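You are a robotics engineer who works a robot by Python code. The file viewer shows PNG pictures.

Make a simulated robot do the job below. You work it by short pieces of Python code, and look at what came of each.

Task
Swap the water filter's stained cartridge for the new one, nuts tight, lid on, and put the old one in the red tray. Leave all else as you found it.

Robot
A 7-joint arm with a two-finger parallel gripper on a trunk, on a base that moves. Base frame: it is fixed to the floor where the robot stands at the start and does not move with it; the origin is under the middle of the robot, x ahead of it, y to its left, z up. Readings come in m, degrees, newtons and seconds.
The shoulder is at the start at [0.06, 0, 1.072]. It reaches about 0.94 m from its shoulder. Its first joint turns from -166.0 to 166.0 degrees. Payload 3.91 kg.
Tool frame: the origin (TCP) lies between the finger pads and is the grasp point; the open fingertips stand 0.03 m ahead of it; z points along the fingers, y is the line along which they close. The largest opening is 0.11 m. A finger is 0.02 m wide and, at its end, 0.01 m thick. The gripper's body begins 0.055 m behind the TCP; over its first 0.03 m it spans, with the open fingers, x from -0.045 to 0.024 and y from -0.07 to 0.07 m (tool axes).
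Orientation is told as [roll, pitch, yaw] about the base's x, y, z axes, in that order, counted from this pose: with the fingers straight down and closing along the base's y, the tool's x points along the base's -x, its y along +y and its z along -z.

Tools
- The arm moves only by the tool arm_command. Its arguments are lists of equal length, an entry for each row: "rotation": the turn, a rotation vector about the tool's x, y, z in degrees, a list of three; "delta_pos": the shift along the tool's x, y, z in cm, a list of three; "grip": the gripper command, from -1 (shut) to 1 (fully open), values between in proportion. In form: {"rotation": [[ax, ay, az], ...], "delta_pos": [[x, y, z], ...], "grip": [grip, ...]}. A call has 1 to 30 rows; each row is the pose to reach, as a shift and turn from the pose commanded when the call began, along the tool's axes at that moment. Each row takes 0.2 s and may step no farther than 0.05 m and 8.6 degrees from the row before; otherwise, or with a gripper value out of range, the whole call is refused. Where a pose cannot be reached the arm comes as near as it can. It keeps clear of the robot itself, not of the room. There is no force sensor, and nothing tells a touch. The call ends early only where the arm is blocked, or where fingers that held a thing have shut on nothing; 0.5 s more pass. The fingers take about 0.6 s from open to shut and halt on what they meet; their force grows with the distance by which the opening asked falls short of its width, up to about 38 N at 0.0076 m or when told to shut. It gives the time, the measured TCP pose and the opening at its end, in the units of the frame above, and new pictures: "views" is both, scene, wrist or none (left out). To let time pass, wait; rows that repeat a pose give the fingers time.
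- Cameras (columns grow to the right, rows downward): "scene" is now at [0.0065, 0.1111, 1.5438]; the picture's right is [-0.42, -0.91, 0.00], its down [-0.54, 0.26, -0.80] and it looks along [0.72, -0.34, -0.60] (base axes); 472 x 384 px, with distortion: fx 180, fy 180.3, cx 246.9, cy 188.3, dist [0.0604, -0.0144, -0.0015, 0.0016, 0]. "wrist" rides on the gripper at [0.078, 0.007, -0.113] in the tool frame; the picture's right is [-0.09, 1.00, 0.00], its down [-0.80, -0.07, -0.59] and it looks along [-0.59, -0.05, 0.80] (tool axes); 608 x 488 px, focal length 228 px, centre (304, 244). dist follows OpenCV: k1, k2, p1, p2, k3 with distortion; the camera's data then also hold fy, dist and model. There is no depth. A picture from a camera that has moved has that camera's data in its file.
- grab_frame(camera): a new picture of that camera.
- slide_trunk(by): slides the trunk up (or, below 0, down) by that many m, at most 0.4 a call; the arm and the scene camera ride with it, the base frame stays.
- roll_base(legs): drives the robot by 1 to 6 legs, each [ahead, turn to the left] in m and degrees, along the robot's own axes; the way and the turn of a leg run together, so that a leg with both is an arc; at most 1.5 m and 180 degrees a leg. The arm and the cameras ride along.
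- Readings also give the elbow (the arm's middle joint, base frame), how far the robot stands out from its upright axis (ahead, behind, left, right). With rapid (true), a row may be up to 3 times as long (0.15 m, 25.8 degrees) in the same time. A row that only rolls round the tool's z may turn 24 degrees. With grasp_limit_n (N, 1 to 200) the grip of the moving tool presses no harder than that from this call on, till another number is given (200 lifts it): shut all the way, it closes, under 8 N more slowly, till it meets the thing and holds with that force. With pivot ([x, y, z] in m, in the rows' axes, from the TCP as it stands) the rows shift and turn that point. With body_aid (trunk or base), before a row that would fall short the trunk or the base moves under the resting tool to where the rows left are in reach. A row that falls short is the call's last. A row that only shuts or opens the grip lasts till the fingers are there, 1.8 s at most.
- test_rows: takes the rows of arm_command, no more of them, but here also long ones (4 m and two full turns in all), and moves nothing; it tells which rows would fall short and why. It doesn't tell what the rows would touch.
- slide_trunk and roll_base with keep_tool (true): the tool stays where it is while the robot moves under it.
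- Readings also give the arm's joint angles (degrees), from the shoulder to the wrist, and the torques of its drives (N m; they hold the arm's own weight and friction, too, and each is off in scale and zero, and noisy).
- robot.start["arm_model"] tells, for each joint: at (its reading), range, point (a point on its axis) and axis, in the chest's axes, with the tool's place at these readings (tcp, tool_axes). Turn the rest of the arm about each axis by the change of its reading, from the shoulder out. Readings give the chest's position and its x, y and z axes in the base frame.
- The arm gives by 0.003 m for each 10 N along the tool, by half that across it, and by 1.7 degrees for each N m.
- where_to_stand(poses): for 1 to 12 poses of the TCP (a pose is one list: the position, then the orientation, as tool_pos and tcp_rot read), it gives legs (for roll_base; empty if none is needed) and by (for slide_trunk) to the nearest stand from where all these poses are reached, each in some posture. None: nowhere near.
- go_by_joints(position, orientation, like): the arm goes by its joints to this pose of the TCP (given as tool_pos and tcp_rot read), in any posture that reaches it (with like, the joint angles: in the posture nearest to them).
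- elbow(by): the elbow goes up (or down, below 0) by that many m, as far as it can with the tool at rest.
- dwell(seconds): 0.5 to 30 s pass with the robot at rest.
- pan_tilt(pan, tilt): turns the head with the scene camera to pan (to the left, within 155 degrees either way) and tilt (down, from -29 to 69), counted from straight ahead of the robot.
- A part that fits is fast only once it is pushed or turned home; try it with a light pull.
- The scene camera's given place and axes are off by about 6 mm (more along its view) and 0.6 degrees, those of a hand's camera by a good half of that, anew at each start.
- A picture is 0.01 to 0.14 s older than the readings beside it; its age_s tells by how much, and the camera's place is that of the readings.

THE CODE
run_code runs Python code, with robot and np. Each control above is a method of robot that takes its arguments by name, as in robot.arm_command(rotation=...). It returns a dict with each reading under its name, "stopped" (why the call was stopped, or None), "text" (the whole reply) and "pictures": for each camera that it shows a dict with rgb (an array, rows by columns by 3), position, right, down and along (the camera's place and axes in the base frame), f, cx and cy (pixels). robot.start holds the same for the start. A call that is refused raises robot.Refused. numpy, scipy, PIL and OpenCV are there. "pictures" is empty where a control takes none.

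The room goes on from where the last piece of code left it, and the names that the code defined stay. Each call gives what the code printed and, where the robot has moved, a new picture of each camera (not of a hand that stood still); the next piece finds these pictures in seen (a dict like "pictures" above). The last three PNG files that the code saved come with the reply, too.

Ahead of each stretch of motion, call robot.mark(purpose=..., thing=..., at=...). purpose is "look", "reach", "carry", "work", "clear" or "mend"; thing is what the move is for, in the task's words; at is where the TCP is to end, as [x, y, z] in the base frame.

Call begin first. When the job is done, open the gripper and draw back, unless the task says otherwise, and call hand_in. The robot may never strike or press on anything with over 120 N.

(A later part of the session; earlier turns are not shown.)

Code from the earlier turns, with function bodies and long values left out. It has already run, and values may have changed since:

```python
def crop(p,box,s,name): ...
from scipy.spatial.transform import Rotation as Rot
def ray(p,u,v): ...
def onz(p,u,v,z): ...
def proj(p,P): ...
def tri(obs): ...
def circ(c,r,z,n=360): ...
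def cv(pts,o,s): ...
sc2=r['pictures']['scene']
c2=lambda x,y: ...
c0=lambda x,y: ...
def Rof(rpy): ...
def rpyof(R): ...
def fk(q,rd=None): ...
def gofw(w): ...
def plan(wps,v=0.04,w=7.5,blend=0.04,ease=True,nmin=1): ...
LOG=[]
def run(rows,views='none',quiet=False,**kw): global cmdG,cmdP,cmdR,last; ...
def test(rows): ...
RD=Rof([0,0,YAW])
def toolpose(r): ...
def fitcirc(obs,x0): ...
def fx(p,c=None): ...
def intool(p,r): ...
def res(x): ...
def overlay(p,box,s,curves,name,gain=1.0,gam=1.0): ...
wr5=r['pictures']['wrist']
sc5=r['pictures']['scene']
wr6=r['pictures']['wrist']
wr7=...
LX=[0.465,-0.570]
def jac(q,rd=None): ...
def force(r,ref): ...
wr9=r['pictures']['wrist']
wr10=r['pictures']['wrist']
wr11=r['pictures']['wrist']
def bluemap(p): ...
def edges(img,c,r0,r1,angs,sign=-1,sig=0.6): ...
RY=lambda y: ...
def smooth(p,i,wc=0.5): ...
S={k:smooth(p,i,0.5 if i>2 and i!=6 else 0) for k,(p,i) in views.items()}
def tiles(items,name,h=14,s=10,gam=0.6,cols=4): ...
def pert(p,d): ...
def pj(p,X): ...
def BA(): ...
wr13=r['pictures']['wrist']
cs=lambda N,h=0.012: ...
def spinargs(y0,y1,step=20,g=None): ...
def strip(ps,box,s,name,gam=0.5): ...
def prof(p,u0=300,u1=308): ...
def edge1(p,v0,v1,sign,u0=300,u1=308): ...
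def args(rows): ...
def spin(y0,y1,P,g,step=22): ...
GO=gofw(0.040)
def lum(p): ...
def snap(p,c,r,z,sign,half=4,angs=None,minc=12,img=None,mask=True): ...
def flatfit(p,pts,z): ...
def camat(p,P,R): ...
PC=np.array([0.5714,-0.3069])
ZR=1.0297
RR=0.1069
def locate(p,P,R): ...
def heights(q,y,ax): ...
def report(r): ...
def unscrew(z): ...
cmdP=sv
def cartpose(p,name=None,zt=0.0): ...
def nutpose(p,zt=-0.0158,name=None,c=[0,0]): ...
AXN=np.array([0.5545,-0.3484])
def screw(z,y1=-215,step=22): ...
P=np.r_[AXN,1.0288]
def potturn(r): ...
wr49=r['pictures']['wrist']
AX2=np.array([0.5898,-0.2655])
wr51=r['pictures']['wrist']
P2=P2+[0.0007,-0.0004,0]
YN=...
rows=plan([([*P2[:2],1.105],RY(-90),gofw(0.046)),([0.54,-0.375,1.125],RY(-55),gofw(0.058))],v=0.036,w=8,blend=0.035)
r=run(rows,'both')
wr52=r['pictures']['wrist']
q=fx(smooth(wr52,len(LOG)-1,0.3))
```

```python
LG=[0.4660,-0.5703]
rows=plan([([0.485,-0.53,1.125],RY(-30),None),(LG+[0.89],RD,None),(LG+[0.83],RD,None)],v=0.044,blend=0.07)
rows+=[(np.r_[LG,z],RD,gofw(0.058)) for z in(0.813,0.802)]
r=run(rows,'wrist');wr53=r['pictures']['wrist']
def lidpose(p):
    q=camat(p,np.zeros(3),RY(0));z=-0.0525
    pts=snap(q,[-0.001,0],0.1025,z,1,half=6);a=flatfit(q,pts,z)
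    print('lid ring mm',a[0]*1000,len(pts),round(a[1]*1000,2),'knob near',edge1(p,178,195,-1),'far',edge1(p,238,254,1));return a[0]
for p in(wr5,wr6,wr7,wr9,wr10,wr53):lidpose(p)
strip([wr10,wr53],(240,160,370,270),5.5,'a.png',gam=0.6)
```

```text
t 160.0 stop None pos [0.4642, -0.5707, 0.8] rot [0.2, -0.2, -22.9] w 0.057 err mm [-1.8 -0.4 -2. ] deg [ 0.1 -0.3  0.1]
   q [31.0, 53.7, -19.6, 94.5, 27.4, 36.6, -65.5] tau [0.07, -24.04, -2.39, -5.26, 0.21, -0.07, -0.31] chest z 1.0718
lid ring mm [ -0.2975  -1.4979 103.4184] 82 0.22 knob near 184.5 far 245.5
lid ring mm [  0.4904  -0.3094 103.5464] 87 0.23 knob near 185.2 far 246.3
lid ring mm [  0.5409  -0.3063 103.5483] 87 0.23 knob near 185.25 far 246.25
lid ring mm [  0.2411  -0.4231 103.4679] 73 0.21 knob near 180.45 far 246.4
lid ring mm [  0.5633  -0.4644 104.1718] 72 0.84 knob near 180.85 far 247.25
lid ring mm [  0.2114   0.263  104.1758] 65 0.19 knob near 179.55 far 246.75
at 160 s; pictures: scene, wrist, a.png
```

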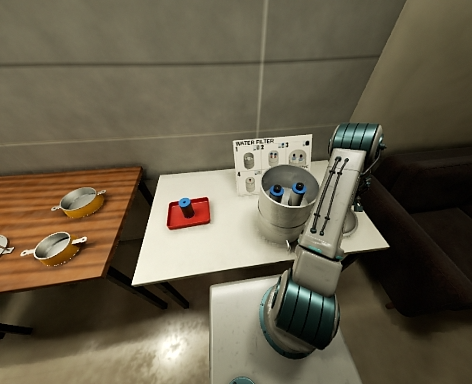

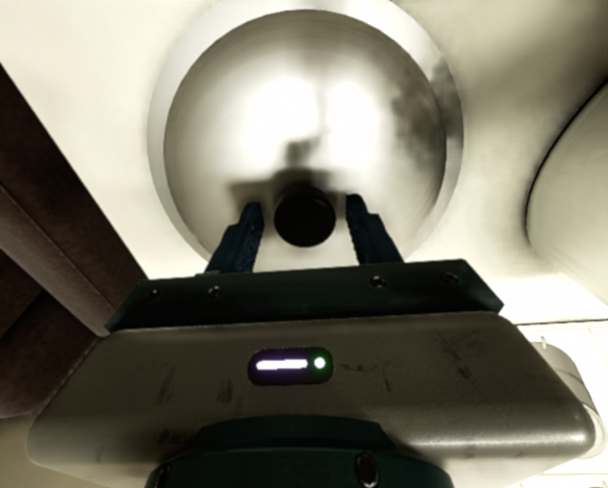

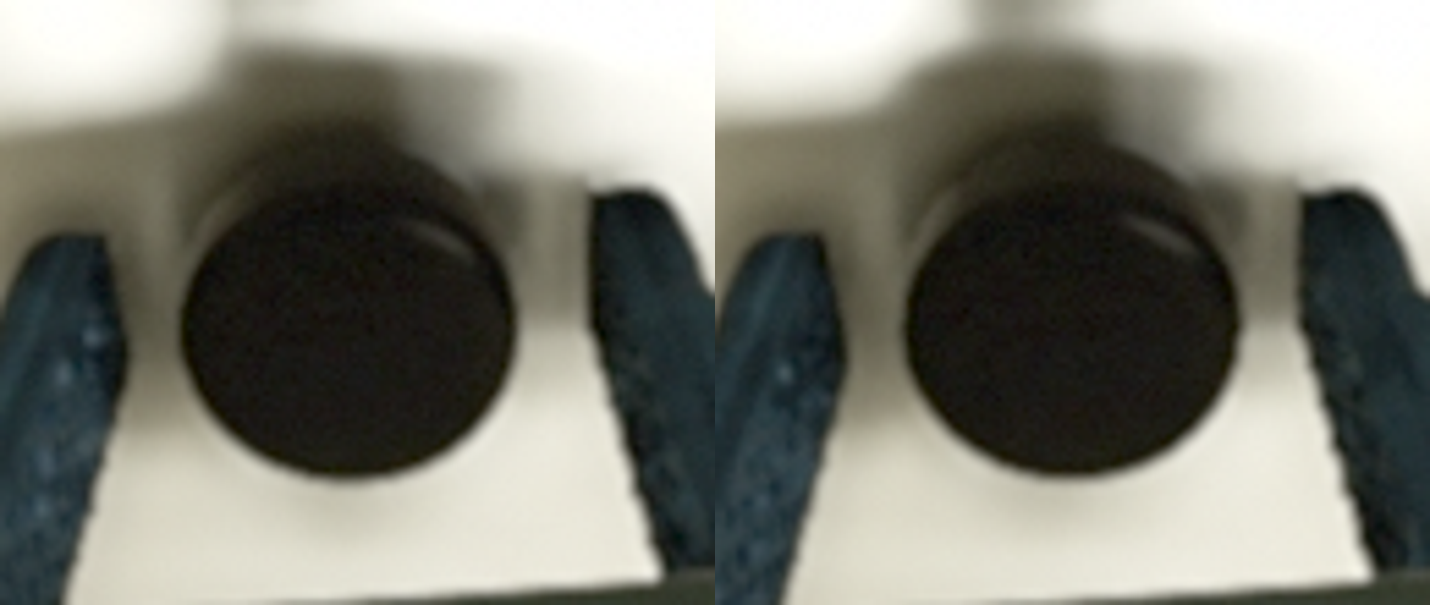

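```python
Pl=cmdP+[0.0002,0.0005,0.001]
r=run([(Pl,RD,gofw(0.046)),(Pl,RD,-1.0)],'wrist');lidpose(r['pictures']['wrist'])
assert 0.034<r['width']<0.043
LC=[0.5721,-0.3066]
robot.mark(purpose="carry",thing="water filter lid",at=LC+[1.0845])
rows=plan([([*Pl[:2],1.15],RD,None),(LC+[1.15],RD,None),(LC+[1.108],RD,None)],v=0.04,blend=0.055)
print([ (round(float(np.hypot(*(p[:2]-PC))),3),round(float(p[2]),3)) for p,_,_ in rows])
r=run(rows,'both');ref=r;wr54=r['pictures']['wrist'];lp=lidpose(wr54);s=smooth(wr54,len(LOG)-1,0);print(s['P'],fk(r['joint angles'],r)[0],'lid centre',s['P'][:2]+Rot.from_euler('z',-23,degrees=True).apply([lp[0],lp[1],0])[:2])
for i in(3,4):print('then',smooth([wr6,wr7][i-3],i,0)['P'],fk(LOG[i][2]['joint angles'],LOG[i][2])[0])
strip([sc5,r['pictures']['scene']],(245,135,335,255),7,'a.png',gam=0.9)
```

```text
t 161.6 stop None pos [0.4653, -0.5708, 0.8025] rot [0.2, -0.3, -22.9] w 0.0386 err mm [-0.9 -1.  -0.5] deg [ 0.1 -0.4  0.1]
   q [30.9, 53.5, -19.7, 94.6, 27.3, 36.7, -65.4] tau [-0.22, -24.57, -3.32, -6.31, 0.12, 0.1, -0.18] chest z 1.0718
lid ring mm [ -0.4248  -0.6305 103.5775] 68 0.21 knob near 178.85 far 245.75
[(0.283, 0.823), (0.283, 0.862), (0.283, 0.902), (0.283, 0.941), (0.283, 0.981), (0.283, 1.021), (0.283, 1.06), (0.283, 1.1), (0.274, 1.13), (0.251, 1.147), (0.215, 1.15), (0.175, 1.15), (0.136, 1.15), (0.096, 1.15), (0.056, 1.15), (0.017, 1.15), (0.001, 1.128), (0.001, 1.108)]
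t 165.6 stop None pos [0.5728, -0.3078, 1.1081] rot [0.2, -0.3, -22.9] w 0.0386 err mm [ 0.7 -1.2  0.1] deg [ 0.1 -0.4  0.1]
   q [-4.1, 5.3, -20.0, 113.6, 2.2, 61.3, -17.0] tau [0.23, -12.58, 0.36, -9.02, 0.22, 0.03, -0.28] chest z 1.0731
lid ring mm [ -0.1961  -0.6155 103.6204] 87 0.2 knob near 180.0 far 245.75
[ 0.5724 -0.3069  1.1083] [ 0.5718 -0.3072  1.1089] lid centre [ 0.572  -0.3074]
then [ 0.5709 -0.3055  1.0841] [ 0.5712 -0.3058  1.0849]
then [ 0.5705 -0.3056  1.1445] [ 0.5706 -0.3058  1.1442]
at 166 s; pictures: scene, wrist, a.png
```

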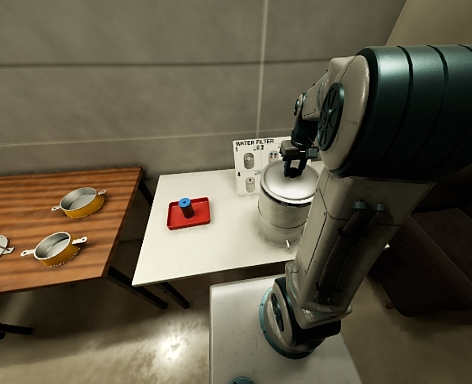

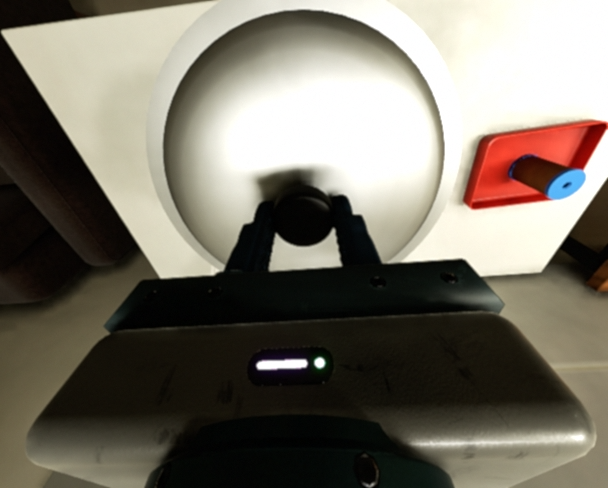

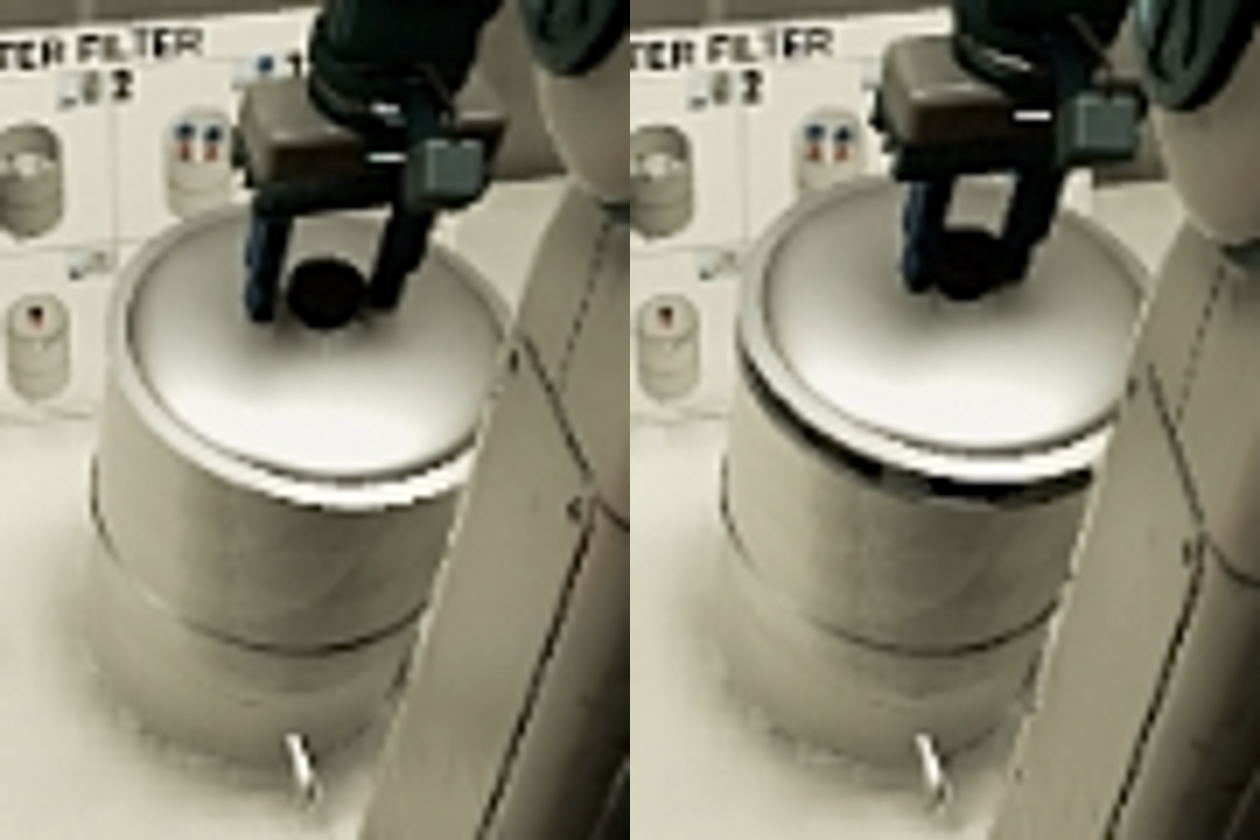

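```python
LC=[0.5714,-0.3061]
r=run([(np.r_[LC,z],RD,-1.0) for z in(1.104,1.099,1.095,1.091)],'none');F=force(r,ref);print(F)
if r['tool_pos'][2]<1.0935:
    robot.mark(purpose="work",thing="water filter lid",at=LC+[1.084])
    r=run([(np.r_[LC,z],RD,-1.0) for z in(1.087,1.083,1.079)],'both');print(force(r,ref));lidpose(r['pictures']['wrist'])
    strip([sc5,r['pictures']['scene']],(245,135,335,255),7,'a.png',gam=0.9)
```

```text
t 166.8 stop None pos [0.5701, -0.3058, 1.0917] rot [0.2, -0.3, -22.9] w 0.0386 err mm [-1.3  0.3  0.7] deg [ 0.1 -0.4  0.1]
   q [-3.9, 6.2, -19.9, 115.6, 2.7, 58.5, -17.3] tau [0.13, -12.07, 0.02, -8.68, 0.18, 0.05, -0.26] chest z 1.0731
[0.2316 0.148  1.0405]
t 167.6 stop None pos [0.5703, -0.3052, 1.0832] rot [0.1, -0.4, -23.1] w 0.0386 err mm [-1.1  0.9  4.2] deg [-0.1 -0.4 -0.1]
   q [-3.7, 6.8, -19.9, 116.3, 3.0, 57.0, -17.6] tau [0.08, -8.87, -0.15, -3.89, -0.25, 0.2, 0.01] chest z 1.0733
[ 2.0232  0.8147 13.6365]
lid ring mm [ -0.4575  -0.5525 103.6304] 87 0.16 knob near 184.6 far 245.75
at 168 s; pictures: scene, wrist, a.png
```

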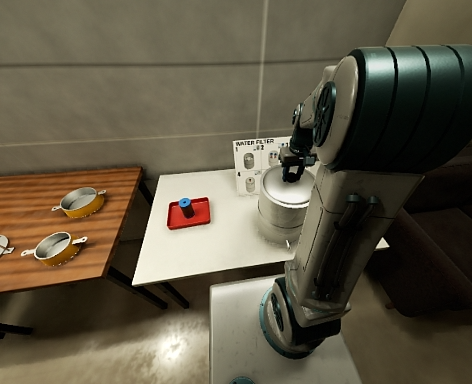

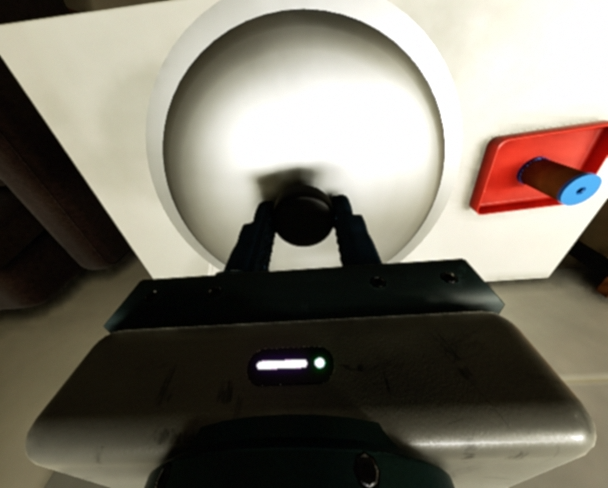

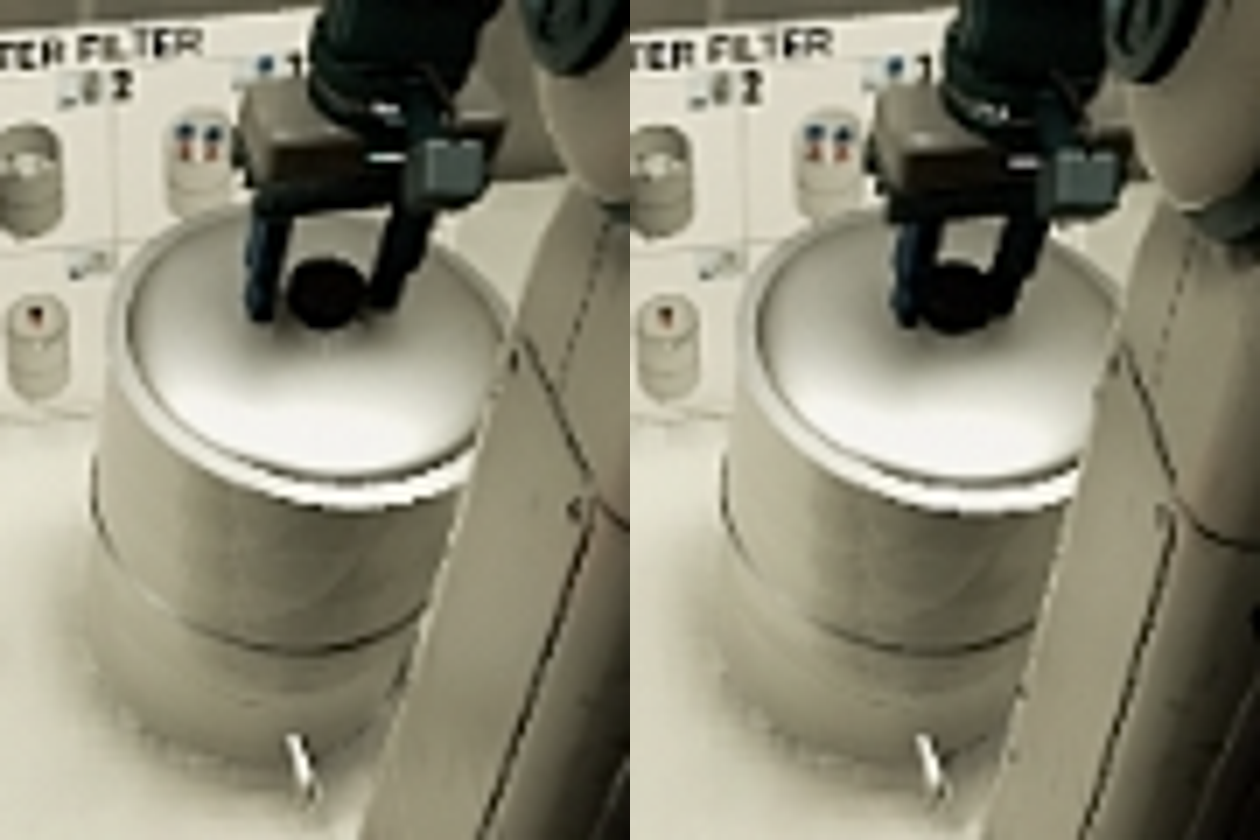

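```python
print(fk(r['joint angles'],r)[0])
tgt=[0.47,-0.42,1.19]
robot.mark(purpose="clear",thing="water filter lid",at=tgt)
Pz=np.r_[LC,1.083]
r=run([(Pz,RD,-1.0),(Pz,RD,gofw(0.062))],'wrist');wr55=r['pictures']['wrist'];lidpose(wr55);S['wr55']=smooth(wr55,len(LOG)-1,0)
rows=plan([(LC+[1.17],RD,gofw(0.095)),(tgt,RD,1.0)],v=0.038,blend=0.04)
r=run(rows,'both');wr56=r['pictures']['wrist'];sc56=r['pictures']['scene'];q=fx(smooth(wr56,len(LOG)-1,0))
strip([sc2,sc56],(155,125,335,265),4,'a.png',gam=0.9)
overlay(q,(200,30,608,280),3,[circ(PC,0.1136,1.032),circ(PC,0.019,1.072)],'b.png')
print('lid now',flatfit(q,snap(q,PC,0.1035,1.032,1,half=4),1.032));q4=fx(S['wr4']);print('lid at start',flatfit(q4,snap(q4,PC,0.1035,1.032,1,half=4),1.032))
```

```text
[ 0.5707 -0.3068  1.0845]
t 168.3 stop None pos [0.5705, -0.3053, 1.0829] rot [0.1, 0.1, -23.1] w 0.0621 err mm [-0.9  0.8 -0.1] deg [ 0.1  0.1 -0.1]
   q [-3.7, 7.0, -19.8, 116.0, 2.9, 57.6, -17.5] tau [0.13, -11.28, -0.28, -7.88, 0.28, 0.1, -0.29] chest z 1.073
lid ring mm [  0.1092  -0.7049 103.8051] 81 0.22 knob near 184.4 far 246.05
t 170.7 stop None pos [0.4699, -0.4196, 1.1887] rot [-0.1, 0.1, -23.0] w 0.1089 err mm [-0.1  0.4 -1.3] deg [-0.1  0.1  0. ]
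   q [8.7, 4.8, -29.2, 100.7, 2.3, 75.1, -38.5] tau [-0.3, -11.24, 0.09, -8.07, 0.18, 0.02, -0.24] chest z 1.0731
lid now (array([ 0.5711, -0.3055,  0.1024]), np.float64(0.000916905309279408))
lid at start (array([ 0.5713, -0.3077,  0.1024]), np.float64(0.00014093061772511045))
at 171 s; pictures: scene, wrist, a.png, b.png
```

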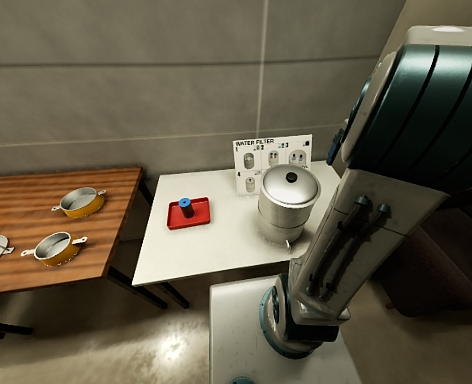

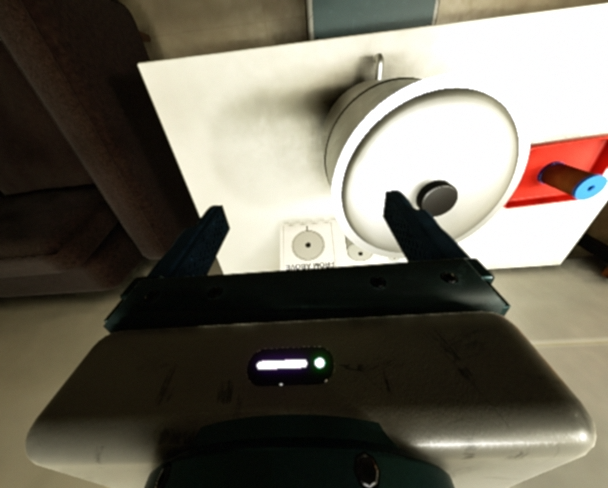

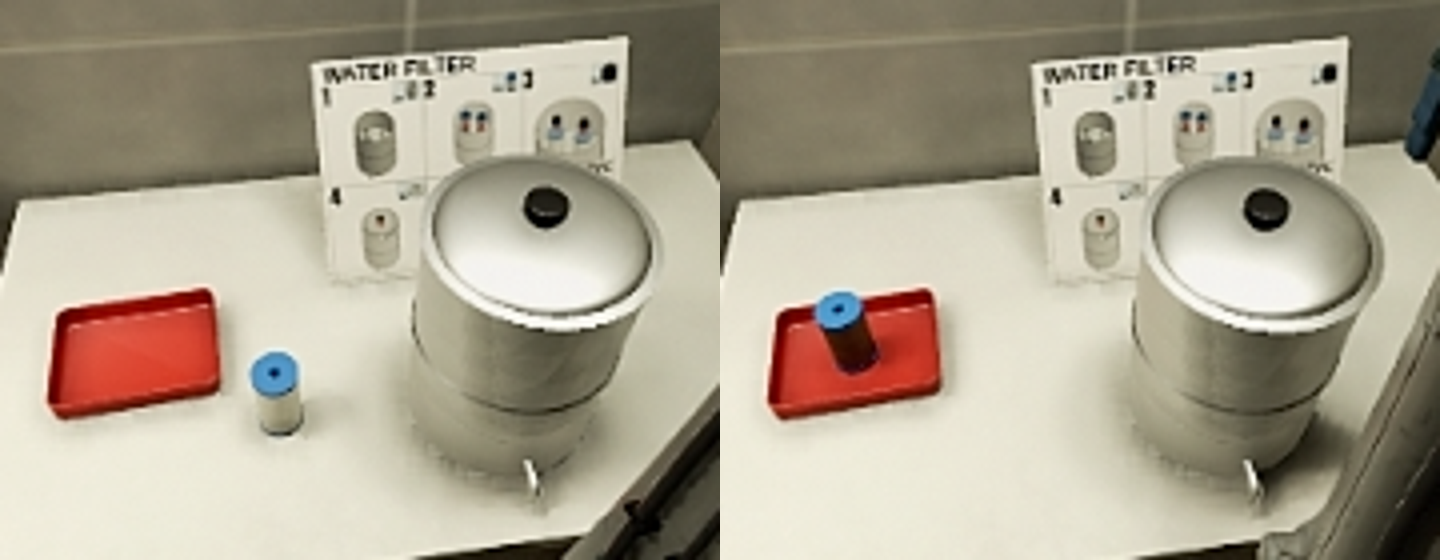

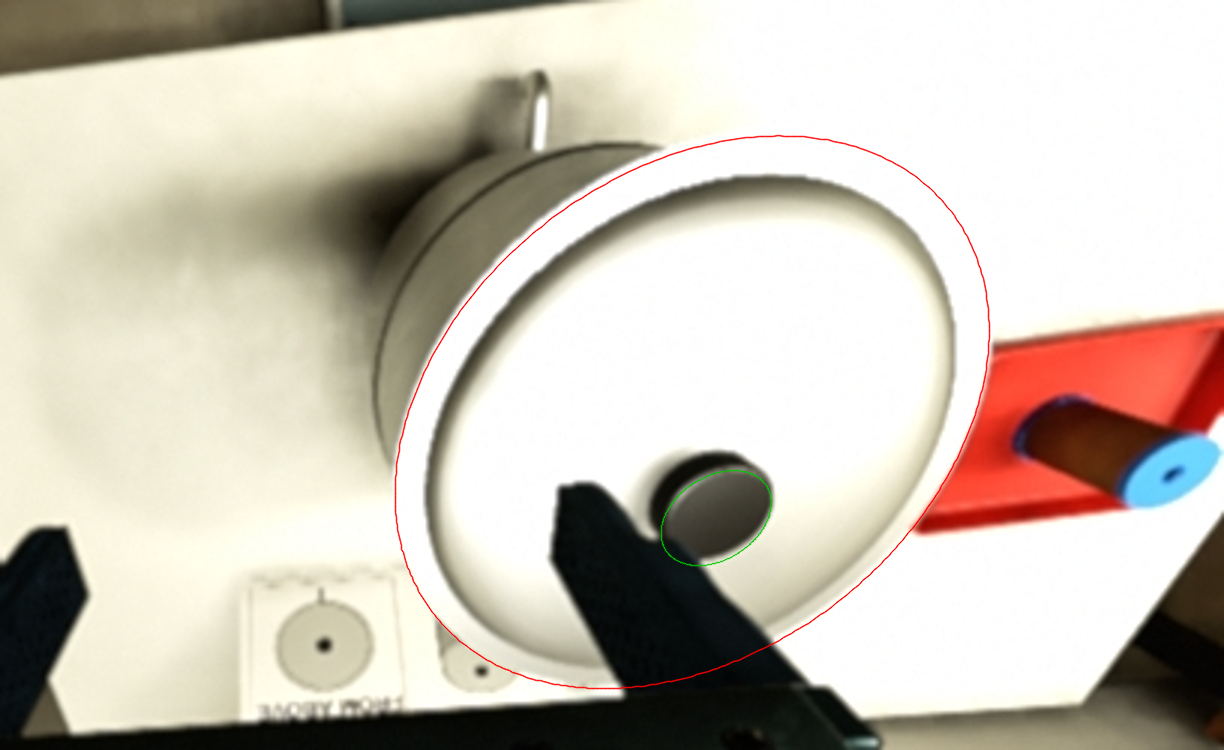

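Request:
hand_in()

```text
Handed in.
```

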